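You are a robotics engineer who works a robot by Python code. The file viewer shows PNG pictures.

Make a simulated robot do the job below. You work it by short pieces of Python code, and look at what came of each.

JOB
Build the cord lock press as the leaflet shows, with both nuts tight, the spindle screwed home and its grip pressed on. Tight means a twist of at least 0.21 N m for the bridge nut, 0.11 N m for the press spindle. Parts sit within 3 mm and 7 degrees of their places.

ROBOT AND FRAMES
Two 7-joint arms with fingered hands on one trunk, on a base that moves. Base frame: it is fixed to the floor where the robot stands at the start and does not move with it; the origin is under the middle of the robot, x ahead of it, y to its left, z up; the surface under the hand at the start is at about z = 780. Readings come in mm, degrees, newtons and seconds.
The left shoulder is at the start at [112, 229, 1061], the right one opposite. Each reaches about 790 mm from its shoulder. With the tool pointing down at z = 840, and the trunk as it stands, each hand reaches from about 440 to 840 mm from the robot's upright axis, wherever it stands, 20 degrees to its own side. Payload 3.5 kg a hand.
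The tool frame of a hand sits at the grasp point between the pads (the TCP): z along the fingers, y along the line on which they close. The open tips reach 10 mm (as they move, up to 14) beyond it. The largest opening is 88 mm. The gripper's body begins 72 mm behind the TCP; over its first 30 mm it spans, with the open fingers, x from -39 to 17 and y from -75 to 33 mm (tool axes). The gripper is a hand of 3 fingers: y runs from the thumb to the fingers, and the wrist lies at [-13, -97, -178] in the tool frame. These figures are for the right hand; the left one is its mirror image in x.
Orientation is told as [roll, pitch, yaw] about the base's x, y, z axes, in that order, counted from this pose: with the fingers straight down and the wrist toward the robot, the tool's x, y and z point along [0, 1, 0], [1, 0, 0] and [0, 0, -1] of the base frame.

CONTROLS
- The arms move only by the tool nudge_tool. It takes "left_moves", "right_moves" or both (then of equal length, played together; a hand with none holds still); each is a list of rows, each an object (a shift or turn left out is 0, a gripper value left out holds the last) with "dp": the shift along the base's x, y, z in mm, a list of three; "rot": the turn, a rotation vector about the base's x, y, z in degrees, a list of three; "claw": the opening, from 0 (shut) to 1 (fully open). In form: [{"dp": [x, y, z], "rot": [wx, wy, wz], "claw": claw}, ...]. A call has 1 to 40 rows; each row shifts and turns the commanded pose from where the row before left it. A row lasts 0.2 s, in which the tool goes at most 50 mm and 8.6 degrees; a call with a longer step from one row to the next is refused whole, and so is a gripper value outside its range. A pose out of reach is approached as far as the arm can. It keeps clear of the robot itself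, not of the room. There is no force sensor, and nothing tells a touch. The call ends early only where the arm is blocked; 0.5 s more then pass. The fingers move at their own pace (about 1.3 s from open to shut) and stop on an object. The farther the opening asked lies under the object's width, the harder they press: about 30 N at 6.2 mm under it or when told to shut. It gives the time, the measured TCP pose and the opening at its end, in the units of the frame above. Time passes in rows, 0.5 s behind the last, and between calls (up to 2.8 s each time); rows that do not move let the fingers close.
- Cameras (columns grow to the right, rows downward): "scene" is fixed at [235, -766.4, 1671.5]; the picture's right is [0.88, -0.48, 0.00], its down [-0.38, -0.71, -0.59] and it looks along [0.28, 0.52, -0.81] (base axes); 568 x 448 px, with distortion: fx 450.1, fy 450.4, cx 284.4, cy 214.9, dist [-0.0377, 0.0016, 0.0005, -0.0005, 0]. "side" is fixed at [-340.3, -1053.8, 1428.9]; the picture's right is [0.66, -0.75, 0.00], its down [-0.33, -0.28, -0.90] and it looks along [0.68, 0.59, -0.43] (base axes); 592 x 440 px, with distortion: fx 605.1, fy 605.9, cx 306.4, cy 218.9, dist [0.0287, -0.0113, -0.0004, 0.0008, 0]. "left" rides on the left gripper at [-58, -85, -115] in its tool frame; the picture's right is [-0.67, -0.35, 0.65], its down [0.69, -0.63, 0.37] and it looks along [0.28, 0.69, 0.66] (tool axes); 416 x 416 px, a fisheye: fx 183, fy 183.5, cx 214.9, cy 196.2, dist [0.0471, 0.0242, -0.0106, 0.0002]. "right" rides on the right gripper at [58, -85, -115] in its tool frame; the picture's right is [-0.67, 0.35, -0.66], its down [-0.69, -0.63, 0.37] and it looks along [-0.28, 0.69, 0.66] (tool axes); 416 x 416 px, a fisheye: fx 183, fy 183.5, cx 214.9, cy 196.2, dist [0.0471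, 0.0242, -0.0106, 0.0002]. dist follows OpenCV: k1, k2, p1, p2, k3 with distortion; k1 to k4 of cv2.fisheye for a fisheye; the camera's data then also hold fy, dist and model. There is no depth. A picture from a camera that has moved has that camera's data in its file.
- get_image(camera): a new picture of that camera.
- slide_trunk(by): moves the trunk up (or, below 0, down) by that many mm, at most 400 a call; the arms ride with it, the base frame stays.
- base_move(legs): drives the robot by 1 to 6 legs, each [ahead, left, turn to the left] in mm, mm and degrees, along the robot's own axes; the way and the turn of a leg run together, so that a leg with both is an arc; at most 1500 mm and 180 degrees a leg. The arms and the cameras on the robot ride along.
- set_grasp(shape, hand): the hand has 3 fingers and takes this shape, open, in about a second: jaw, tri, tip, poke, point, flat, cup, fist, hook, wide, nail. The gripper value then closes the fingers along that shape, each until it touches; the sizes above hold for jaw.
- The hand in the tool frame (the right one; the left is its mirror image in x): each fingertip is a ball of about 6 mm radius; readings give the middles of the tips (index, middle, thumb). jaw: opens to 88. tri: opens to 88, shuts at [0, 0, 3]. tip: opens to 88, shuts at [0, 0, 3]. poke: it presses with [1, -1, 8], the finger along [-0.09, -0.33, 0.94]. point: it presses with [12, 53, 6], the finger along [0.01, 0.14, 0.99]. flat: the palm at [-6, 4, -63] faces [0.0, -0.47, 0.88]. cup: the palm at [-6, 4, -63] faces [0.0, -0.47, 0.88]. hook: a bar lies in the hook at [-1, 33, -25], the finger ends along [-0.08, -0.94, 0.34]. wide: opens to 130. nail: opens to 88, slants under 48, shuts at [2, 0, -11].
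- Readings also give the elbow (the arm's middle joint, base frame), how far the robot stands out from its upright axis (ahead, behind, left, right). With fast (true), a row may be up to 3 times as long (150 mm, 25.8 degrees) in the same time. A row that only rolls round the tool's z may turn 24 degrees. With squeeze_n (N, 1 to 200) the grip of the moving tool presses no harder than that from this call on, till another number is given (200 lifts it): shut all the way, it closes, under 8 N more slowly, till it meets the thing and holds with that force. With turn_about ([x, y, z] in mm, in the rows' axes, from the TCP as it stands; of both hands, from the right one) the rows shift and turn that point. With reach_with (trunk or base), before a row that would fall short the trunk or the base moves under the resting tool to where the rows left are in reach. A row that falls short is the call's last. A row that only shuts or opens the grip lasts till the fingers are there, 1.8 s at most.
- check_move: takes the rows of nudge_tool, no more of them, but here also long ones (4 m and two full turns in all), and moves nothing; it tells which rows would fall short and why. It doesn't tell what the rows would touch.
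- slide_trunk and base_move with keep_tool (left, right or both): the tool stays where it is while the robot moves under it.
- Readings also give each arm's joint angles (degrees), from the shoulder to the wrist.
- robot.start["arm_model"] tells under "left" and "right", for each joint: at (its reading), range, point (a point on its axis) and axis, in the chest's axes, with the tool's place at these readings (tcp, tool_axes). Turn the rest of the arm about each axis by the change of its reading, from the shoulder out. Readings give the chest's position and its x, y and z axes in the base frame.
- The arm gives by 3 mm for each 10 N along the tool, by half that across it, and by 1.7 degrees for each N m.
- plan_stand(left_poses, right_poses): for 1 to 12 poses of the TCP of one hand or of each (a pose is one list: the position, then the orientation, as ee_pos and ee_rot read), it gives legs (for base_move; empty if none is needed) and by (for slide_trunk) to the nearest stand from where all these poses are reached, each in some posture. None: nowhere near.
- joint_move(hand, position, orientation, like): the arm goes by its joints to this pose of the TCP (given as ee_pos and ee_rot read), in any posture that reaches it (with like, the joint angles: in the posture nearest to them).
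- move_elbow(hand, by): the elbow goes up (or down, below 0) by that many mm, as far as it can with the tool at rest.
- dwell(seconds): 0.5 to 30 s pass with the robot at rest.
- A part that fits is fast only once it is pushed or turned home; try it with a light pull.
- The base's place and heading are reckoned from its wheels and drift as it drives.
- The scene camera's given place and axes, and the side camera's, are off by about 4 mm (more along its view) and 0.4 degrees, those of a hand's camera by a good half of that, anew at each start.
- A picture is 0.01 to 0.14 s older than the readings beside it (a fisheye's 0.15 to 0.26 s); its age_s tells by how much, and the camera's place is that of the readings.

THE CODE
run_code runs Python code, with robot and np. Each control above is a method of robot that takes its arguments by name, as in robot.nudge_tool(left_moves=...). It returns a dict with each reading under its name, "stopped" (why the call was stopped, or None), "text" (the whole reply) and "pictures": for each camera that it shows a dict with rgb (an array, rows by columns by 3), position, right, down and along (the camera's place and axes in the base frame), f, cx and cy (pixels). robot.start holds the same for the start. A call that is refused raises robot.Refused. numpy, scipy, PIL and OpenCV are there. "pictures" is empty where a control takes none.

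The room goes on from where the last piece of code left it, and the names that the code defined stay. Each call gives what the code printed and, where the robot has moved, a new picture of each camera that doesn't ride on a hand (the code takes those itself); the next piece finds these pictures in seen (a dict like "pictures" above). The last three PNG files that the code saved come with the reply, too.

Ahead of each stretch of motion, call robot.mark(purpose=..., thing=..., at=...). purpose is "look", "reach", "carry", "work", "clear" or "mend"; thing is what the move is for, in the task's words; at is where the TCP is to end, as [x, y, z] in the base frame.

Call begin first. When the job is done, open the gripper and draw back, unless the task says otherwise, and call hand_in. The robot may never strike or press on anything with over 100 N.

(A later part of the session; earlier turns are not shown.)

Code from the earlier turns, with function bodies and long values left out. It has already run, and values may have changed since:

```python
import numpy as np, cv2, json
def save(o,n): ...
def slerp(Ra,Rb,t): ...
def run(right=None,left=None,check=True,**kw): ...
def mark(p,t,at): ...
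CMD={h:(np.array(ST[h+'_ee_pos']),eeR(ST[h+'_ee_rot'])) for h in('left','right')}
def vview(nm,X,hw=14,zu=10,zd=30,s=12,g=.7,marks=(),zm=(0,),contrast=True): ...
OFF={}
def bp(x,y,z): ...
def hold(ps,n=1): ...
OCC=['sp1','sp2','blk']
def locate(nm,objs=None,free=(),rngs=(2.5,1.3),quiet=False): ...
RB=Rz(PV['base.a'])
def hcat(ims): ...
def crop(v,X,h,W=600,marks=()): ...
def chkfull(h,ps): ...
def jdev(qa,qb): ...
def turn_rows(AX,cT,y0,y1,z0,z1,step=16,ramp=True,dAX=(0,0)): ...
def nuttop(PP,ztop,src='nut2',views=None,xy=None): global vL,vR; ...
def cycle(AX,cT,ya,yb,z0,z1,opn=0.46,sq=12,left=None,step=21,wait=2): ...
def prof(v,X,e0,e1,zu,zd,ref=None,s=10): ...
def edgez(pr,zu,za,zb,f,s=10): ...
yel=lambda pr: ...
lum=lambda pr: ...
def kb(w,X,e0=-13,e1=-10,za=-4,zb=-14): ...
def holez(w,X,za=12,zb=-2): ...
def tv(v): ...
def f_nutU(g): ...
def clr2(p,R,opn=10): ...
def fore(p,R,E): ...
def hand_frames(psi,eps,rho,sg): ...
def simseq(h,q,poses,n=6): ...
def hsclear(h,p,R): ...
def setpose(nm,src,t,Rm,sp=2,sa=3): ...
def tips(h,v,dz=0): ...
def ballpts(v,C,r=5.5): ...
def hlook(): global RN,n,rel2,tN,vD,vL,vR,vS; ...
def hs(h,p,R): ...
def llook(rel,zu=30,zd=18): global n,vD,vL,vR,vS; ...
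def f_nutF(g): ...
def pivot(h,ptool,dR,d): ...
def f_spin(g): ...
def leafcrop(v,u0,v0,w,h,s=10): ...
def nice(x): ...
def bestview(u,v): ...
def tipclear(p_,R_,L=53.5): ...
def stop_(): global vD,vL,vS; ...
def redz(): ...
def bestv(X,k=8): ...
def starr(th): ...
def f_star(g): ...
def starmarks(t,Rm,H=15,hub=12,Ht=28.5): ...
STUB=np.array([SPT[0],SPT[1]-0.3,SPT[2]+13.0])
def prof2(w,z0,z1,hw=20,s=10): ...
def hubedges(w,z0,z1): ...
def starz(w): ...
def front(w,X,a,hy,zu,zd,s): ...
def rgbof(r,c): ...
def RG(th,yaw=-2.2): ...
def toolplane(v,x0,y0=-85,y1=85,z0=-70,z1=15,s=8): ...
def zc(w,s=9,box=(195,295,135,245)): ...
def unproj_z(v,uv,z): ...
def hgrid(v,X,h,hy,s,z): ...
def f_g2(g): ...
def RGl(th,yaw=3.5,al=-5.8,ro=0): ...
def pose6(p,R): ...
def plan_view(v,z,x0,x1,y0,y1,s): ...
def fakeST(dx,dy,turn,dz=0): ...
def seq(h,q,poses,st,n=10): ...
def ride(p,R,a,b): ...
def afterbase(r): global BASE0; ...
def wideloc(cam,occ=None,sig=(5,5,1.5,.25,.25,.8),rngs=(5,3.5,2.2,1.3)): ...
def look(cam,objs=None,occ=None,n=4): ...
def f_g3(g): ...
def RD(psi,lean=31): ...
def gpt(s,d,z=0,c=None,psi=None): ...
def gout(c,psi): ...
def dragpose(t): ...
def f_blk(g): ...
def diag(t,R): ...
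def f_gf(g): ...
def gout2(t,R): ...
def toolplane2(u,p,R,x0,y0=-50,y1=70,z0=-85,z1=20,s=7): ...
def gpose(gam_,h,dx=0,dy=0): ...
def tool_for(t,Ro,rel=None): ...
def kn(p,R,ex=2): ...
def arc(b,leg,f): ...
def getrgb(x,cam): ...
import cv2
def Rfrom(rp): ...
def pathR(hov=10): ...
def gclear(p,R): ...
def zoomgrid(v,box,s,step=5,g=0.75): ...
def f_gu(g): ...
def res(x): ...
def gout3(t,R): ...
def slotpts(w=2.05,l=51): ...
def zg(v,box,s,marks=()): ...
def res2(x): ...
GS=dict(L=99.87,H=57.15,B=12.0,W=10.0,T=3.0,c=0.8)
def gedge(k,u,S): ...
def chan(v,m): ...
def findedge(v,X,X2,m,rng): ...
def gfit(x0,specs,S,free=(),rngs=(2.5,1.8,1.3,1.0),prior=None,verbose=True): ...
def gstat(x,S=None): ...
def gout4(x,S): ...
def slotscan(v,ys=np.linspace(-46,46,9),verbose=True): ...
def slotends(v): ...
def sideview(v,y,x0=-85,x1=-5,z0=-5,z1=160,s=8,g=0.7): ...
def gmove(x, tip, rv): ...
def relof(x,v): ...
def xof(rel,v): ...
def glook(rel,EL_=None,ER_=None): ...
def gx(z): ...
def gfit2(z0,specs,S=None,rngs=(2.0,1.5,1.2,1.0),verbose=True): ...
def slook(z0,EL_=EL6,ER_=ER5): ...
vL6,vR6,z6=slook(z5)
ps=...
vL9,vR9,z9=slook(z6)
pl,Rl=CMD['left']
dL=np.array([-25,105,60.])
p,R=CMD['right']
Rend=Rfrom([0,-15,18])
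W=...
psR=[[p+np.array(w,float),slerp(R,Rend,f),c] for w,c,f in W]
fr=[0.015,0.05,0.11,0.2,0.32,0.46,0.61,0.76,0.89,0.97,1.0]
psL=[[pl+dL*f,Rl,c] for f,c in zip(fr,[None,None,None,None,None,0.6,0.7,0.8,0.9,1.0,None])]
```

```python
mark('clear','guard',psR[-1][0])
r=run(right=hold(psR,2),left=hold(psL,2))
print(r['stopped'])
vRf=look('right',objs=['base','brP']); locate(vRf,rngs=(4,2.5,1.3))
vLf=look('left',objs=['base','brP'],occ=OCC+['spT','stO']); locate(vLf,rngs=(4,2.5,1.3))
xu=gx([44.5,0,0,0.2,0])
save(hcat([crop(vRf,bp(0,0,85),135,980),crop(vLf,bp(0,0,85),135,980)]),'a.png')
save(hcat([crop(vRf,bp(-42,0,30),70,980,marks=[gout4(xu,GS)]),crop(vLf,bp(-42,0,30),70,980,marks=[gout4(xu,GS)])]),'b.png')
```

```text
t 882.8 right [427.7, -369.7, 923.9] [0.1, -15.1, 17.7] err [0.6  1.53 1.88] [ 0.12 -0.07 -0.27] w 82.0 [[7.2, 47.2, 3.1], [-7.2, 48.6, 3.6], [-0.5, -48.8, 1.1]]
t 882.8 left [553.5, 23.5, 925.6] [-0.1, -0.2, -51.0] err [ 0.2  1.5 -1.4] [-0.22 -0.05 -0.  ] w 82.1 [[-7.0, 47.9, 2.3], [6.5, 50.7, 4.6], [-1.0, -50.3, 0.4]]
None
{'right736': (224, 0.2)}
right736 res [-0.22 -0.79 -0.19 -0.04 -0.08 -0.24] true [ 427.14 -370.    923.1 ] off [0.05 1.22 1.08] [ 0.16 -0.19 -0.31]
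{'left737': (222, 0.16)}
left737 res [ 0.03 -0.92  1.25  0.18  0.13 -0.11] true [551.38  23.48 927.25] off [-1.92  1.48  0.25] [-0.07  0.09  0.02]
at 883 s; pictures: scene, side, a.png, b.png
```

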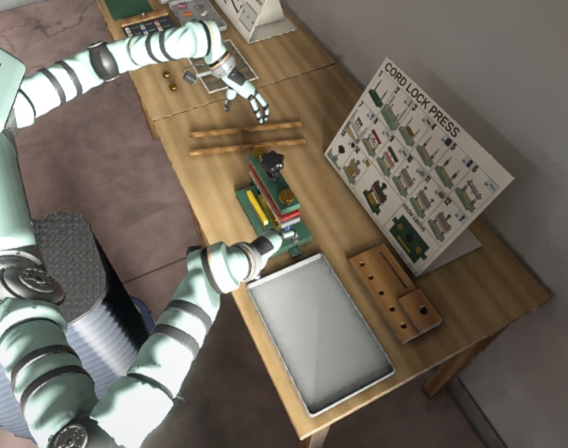

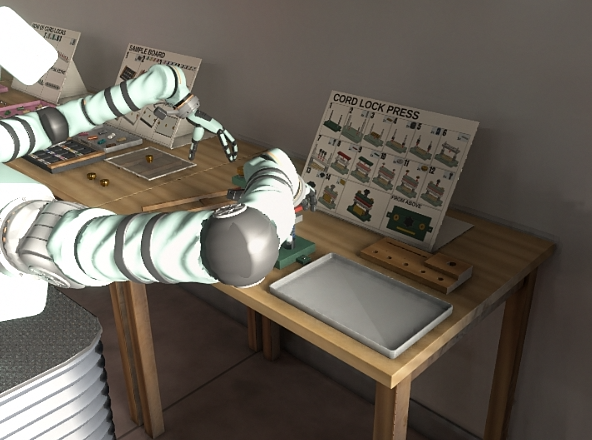

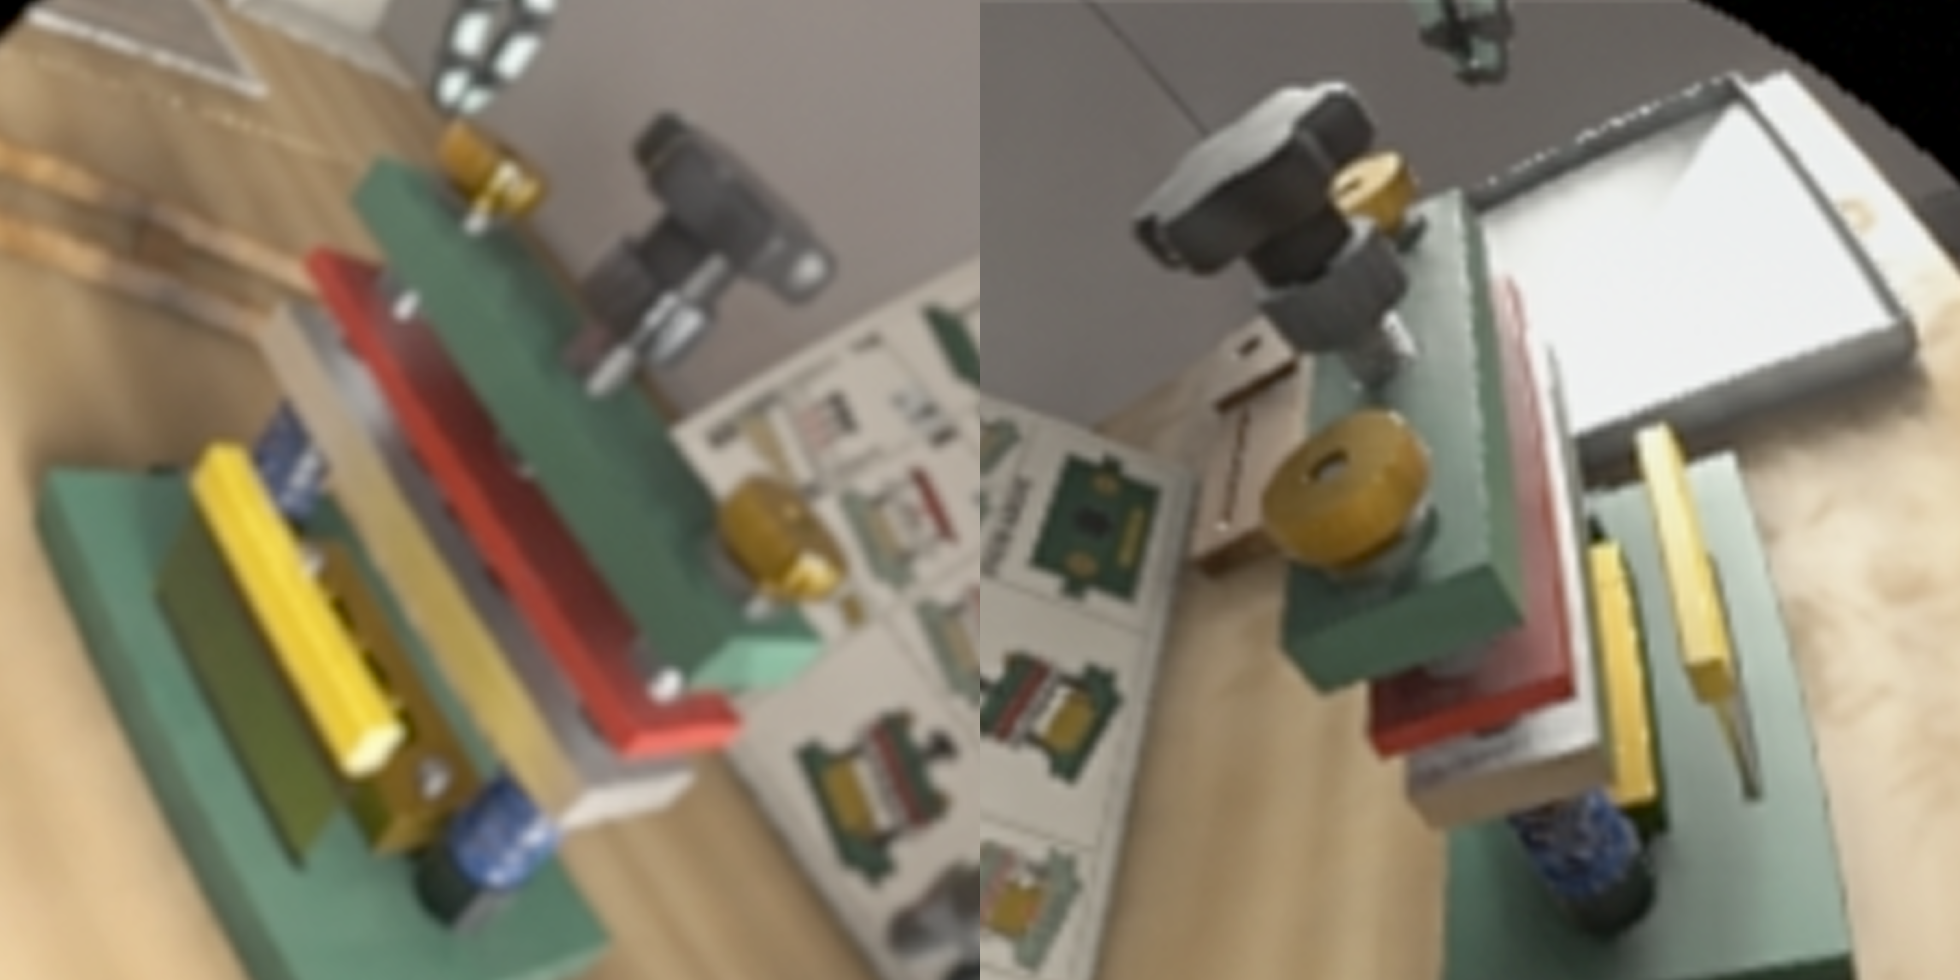

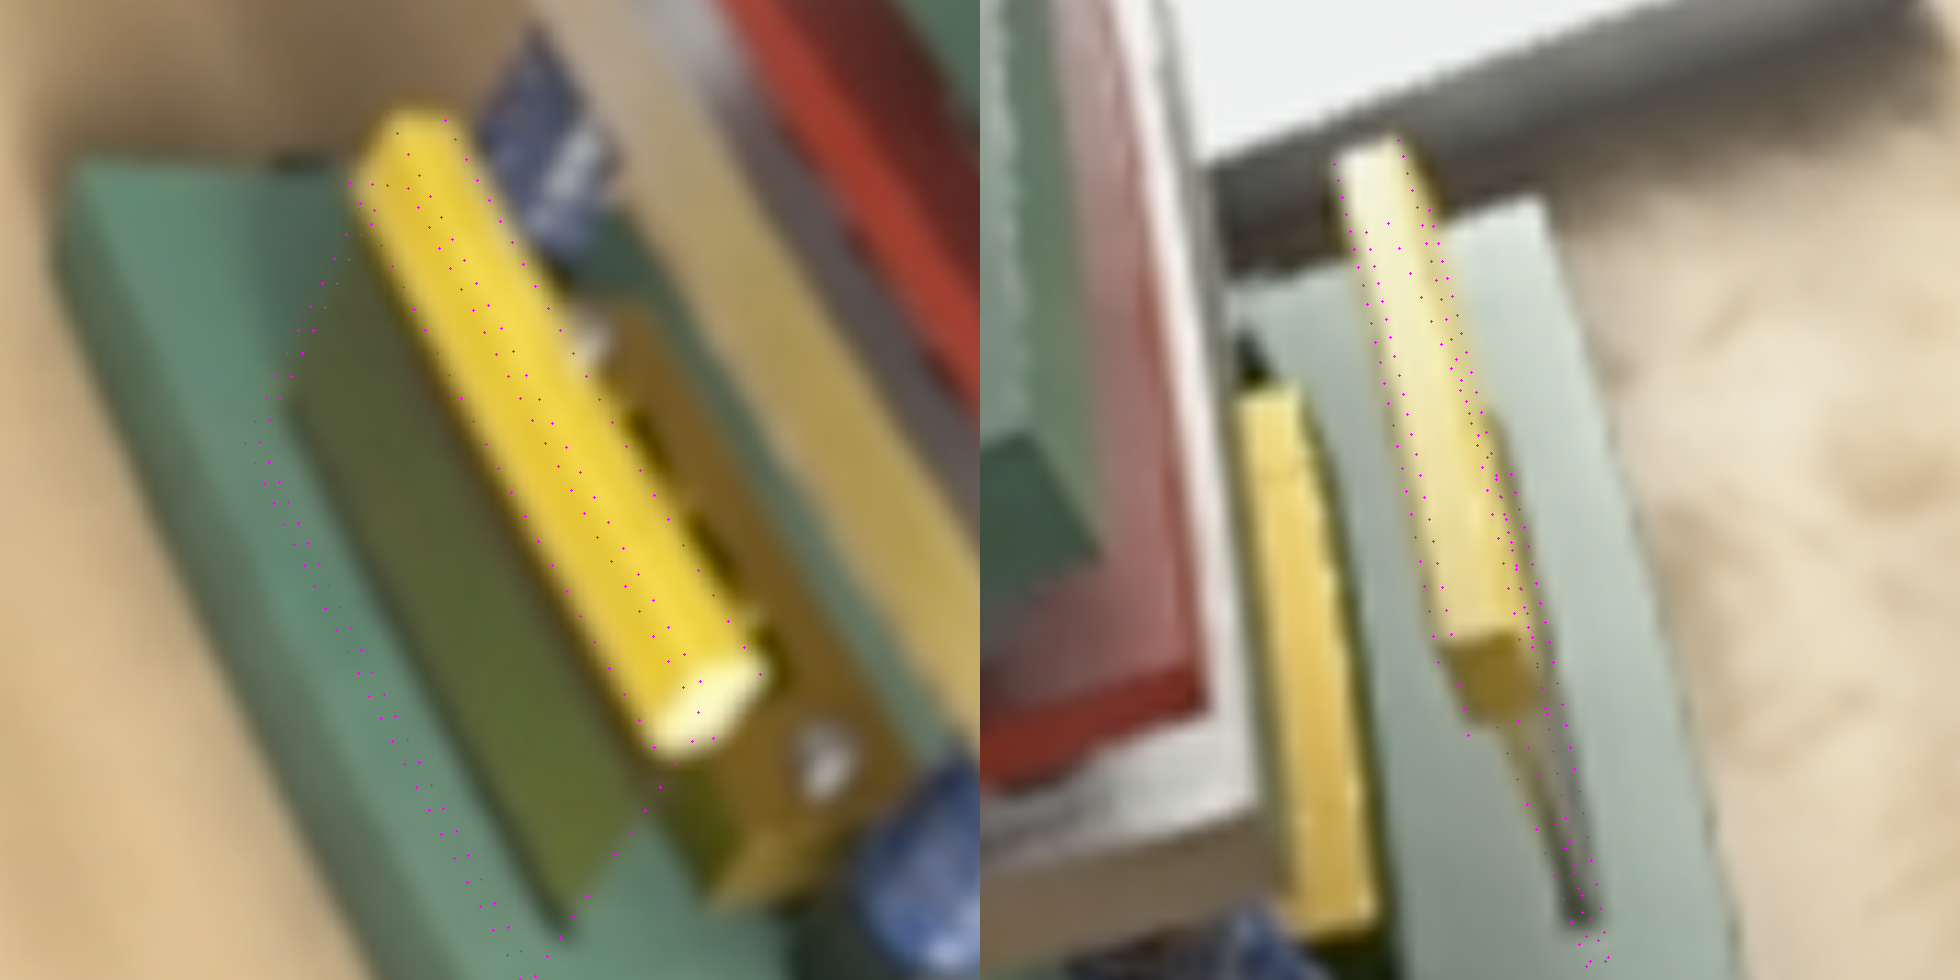

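```python
s0=robot.start['pictures']['scene']['rgb']; s1=seen['scene']['rgb']
def up(im,box=(170,470,60,430),s=3.2): 
    return cv2.resize(im[box[2]:box[3],box[0]:box[1]],None,fx=s,fy=s,interpolation=cv2.INTER_CUBIC)
save(hcat([up(s0),up(s1)]),'a.png')
save(hcat([vview(vRf,STUB,hw=36,zu=25,zd=50,s=12,zm=(0,15.8,-25)),vview(vLf,STUB,hw=36,zu=25,zd=50,s=12,zm=(0,15.8,-25))]),'b.png')
try: print(starz(vLf))
except Exception as e: print(e)
try: print(starz(vL9))
except Exception as e: print(e)
```

```text
(np.float64(20.37), np.float64(11.08))
(np.float64(-2.05), np.float64(0.3))
at 883 s; pictures: a.png, b.png
```

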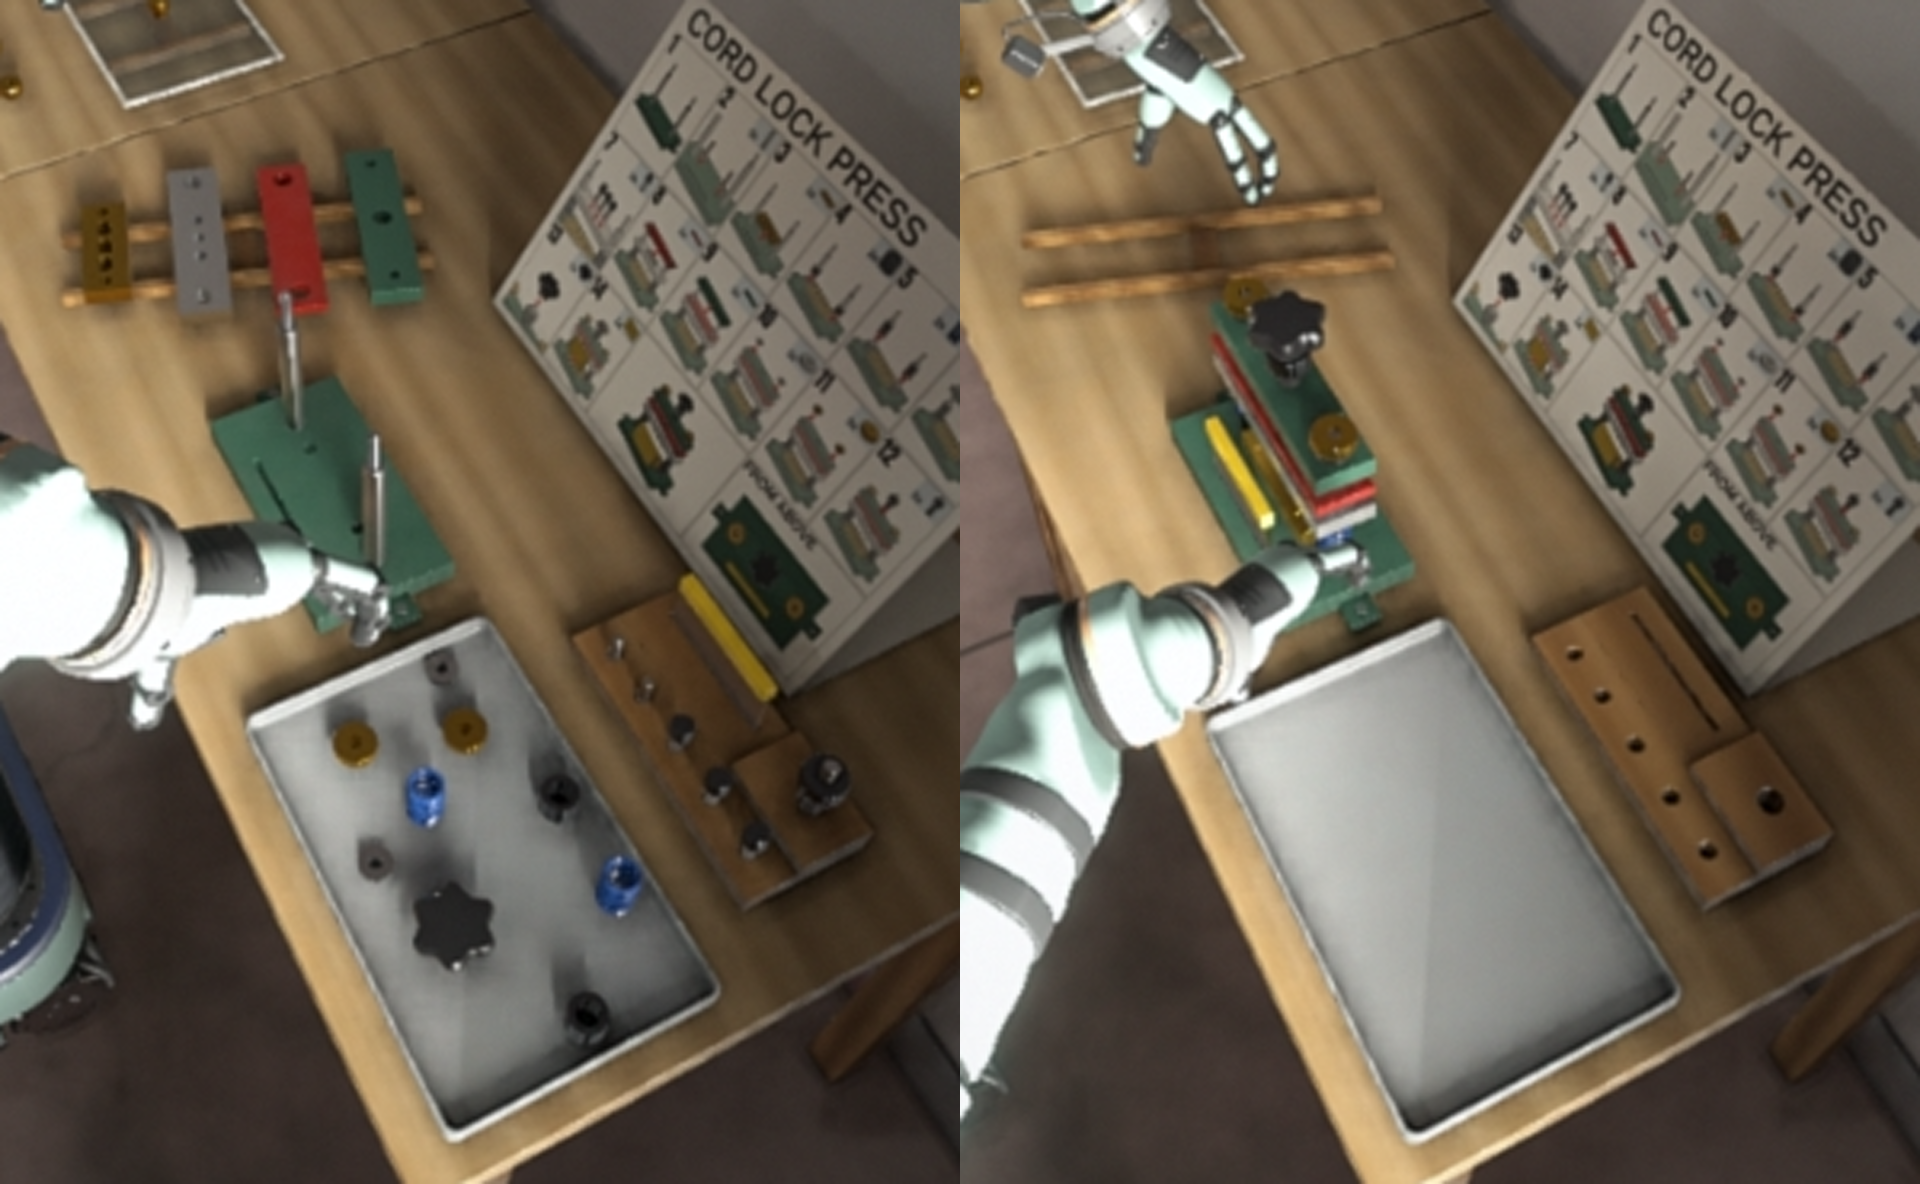

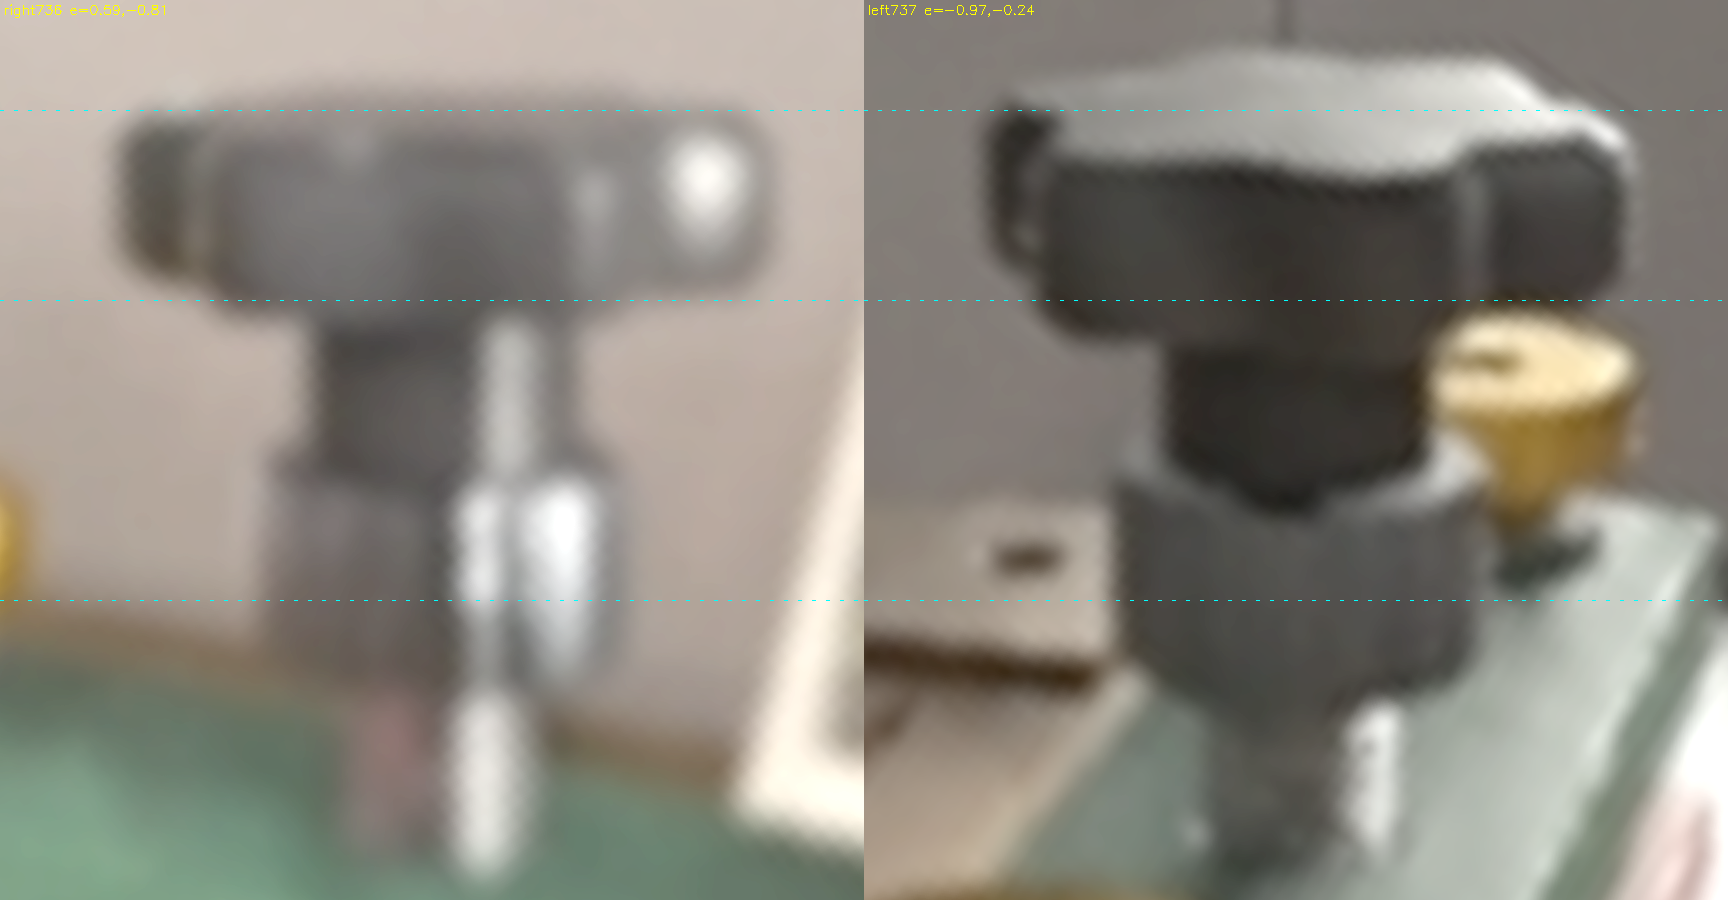

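Request:
hand_in()

```text
Handed in.
```

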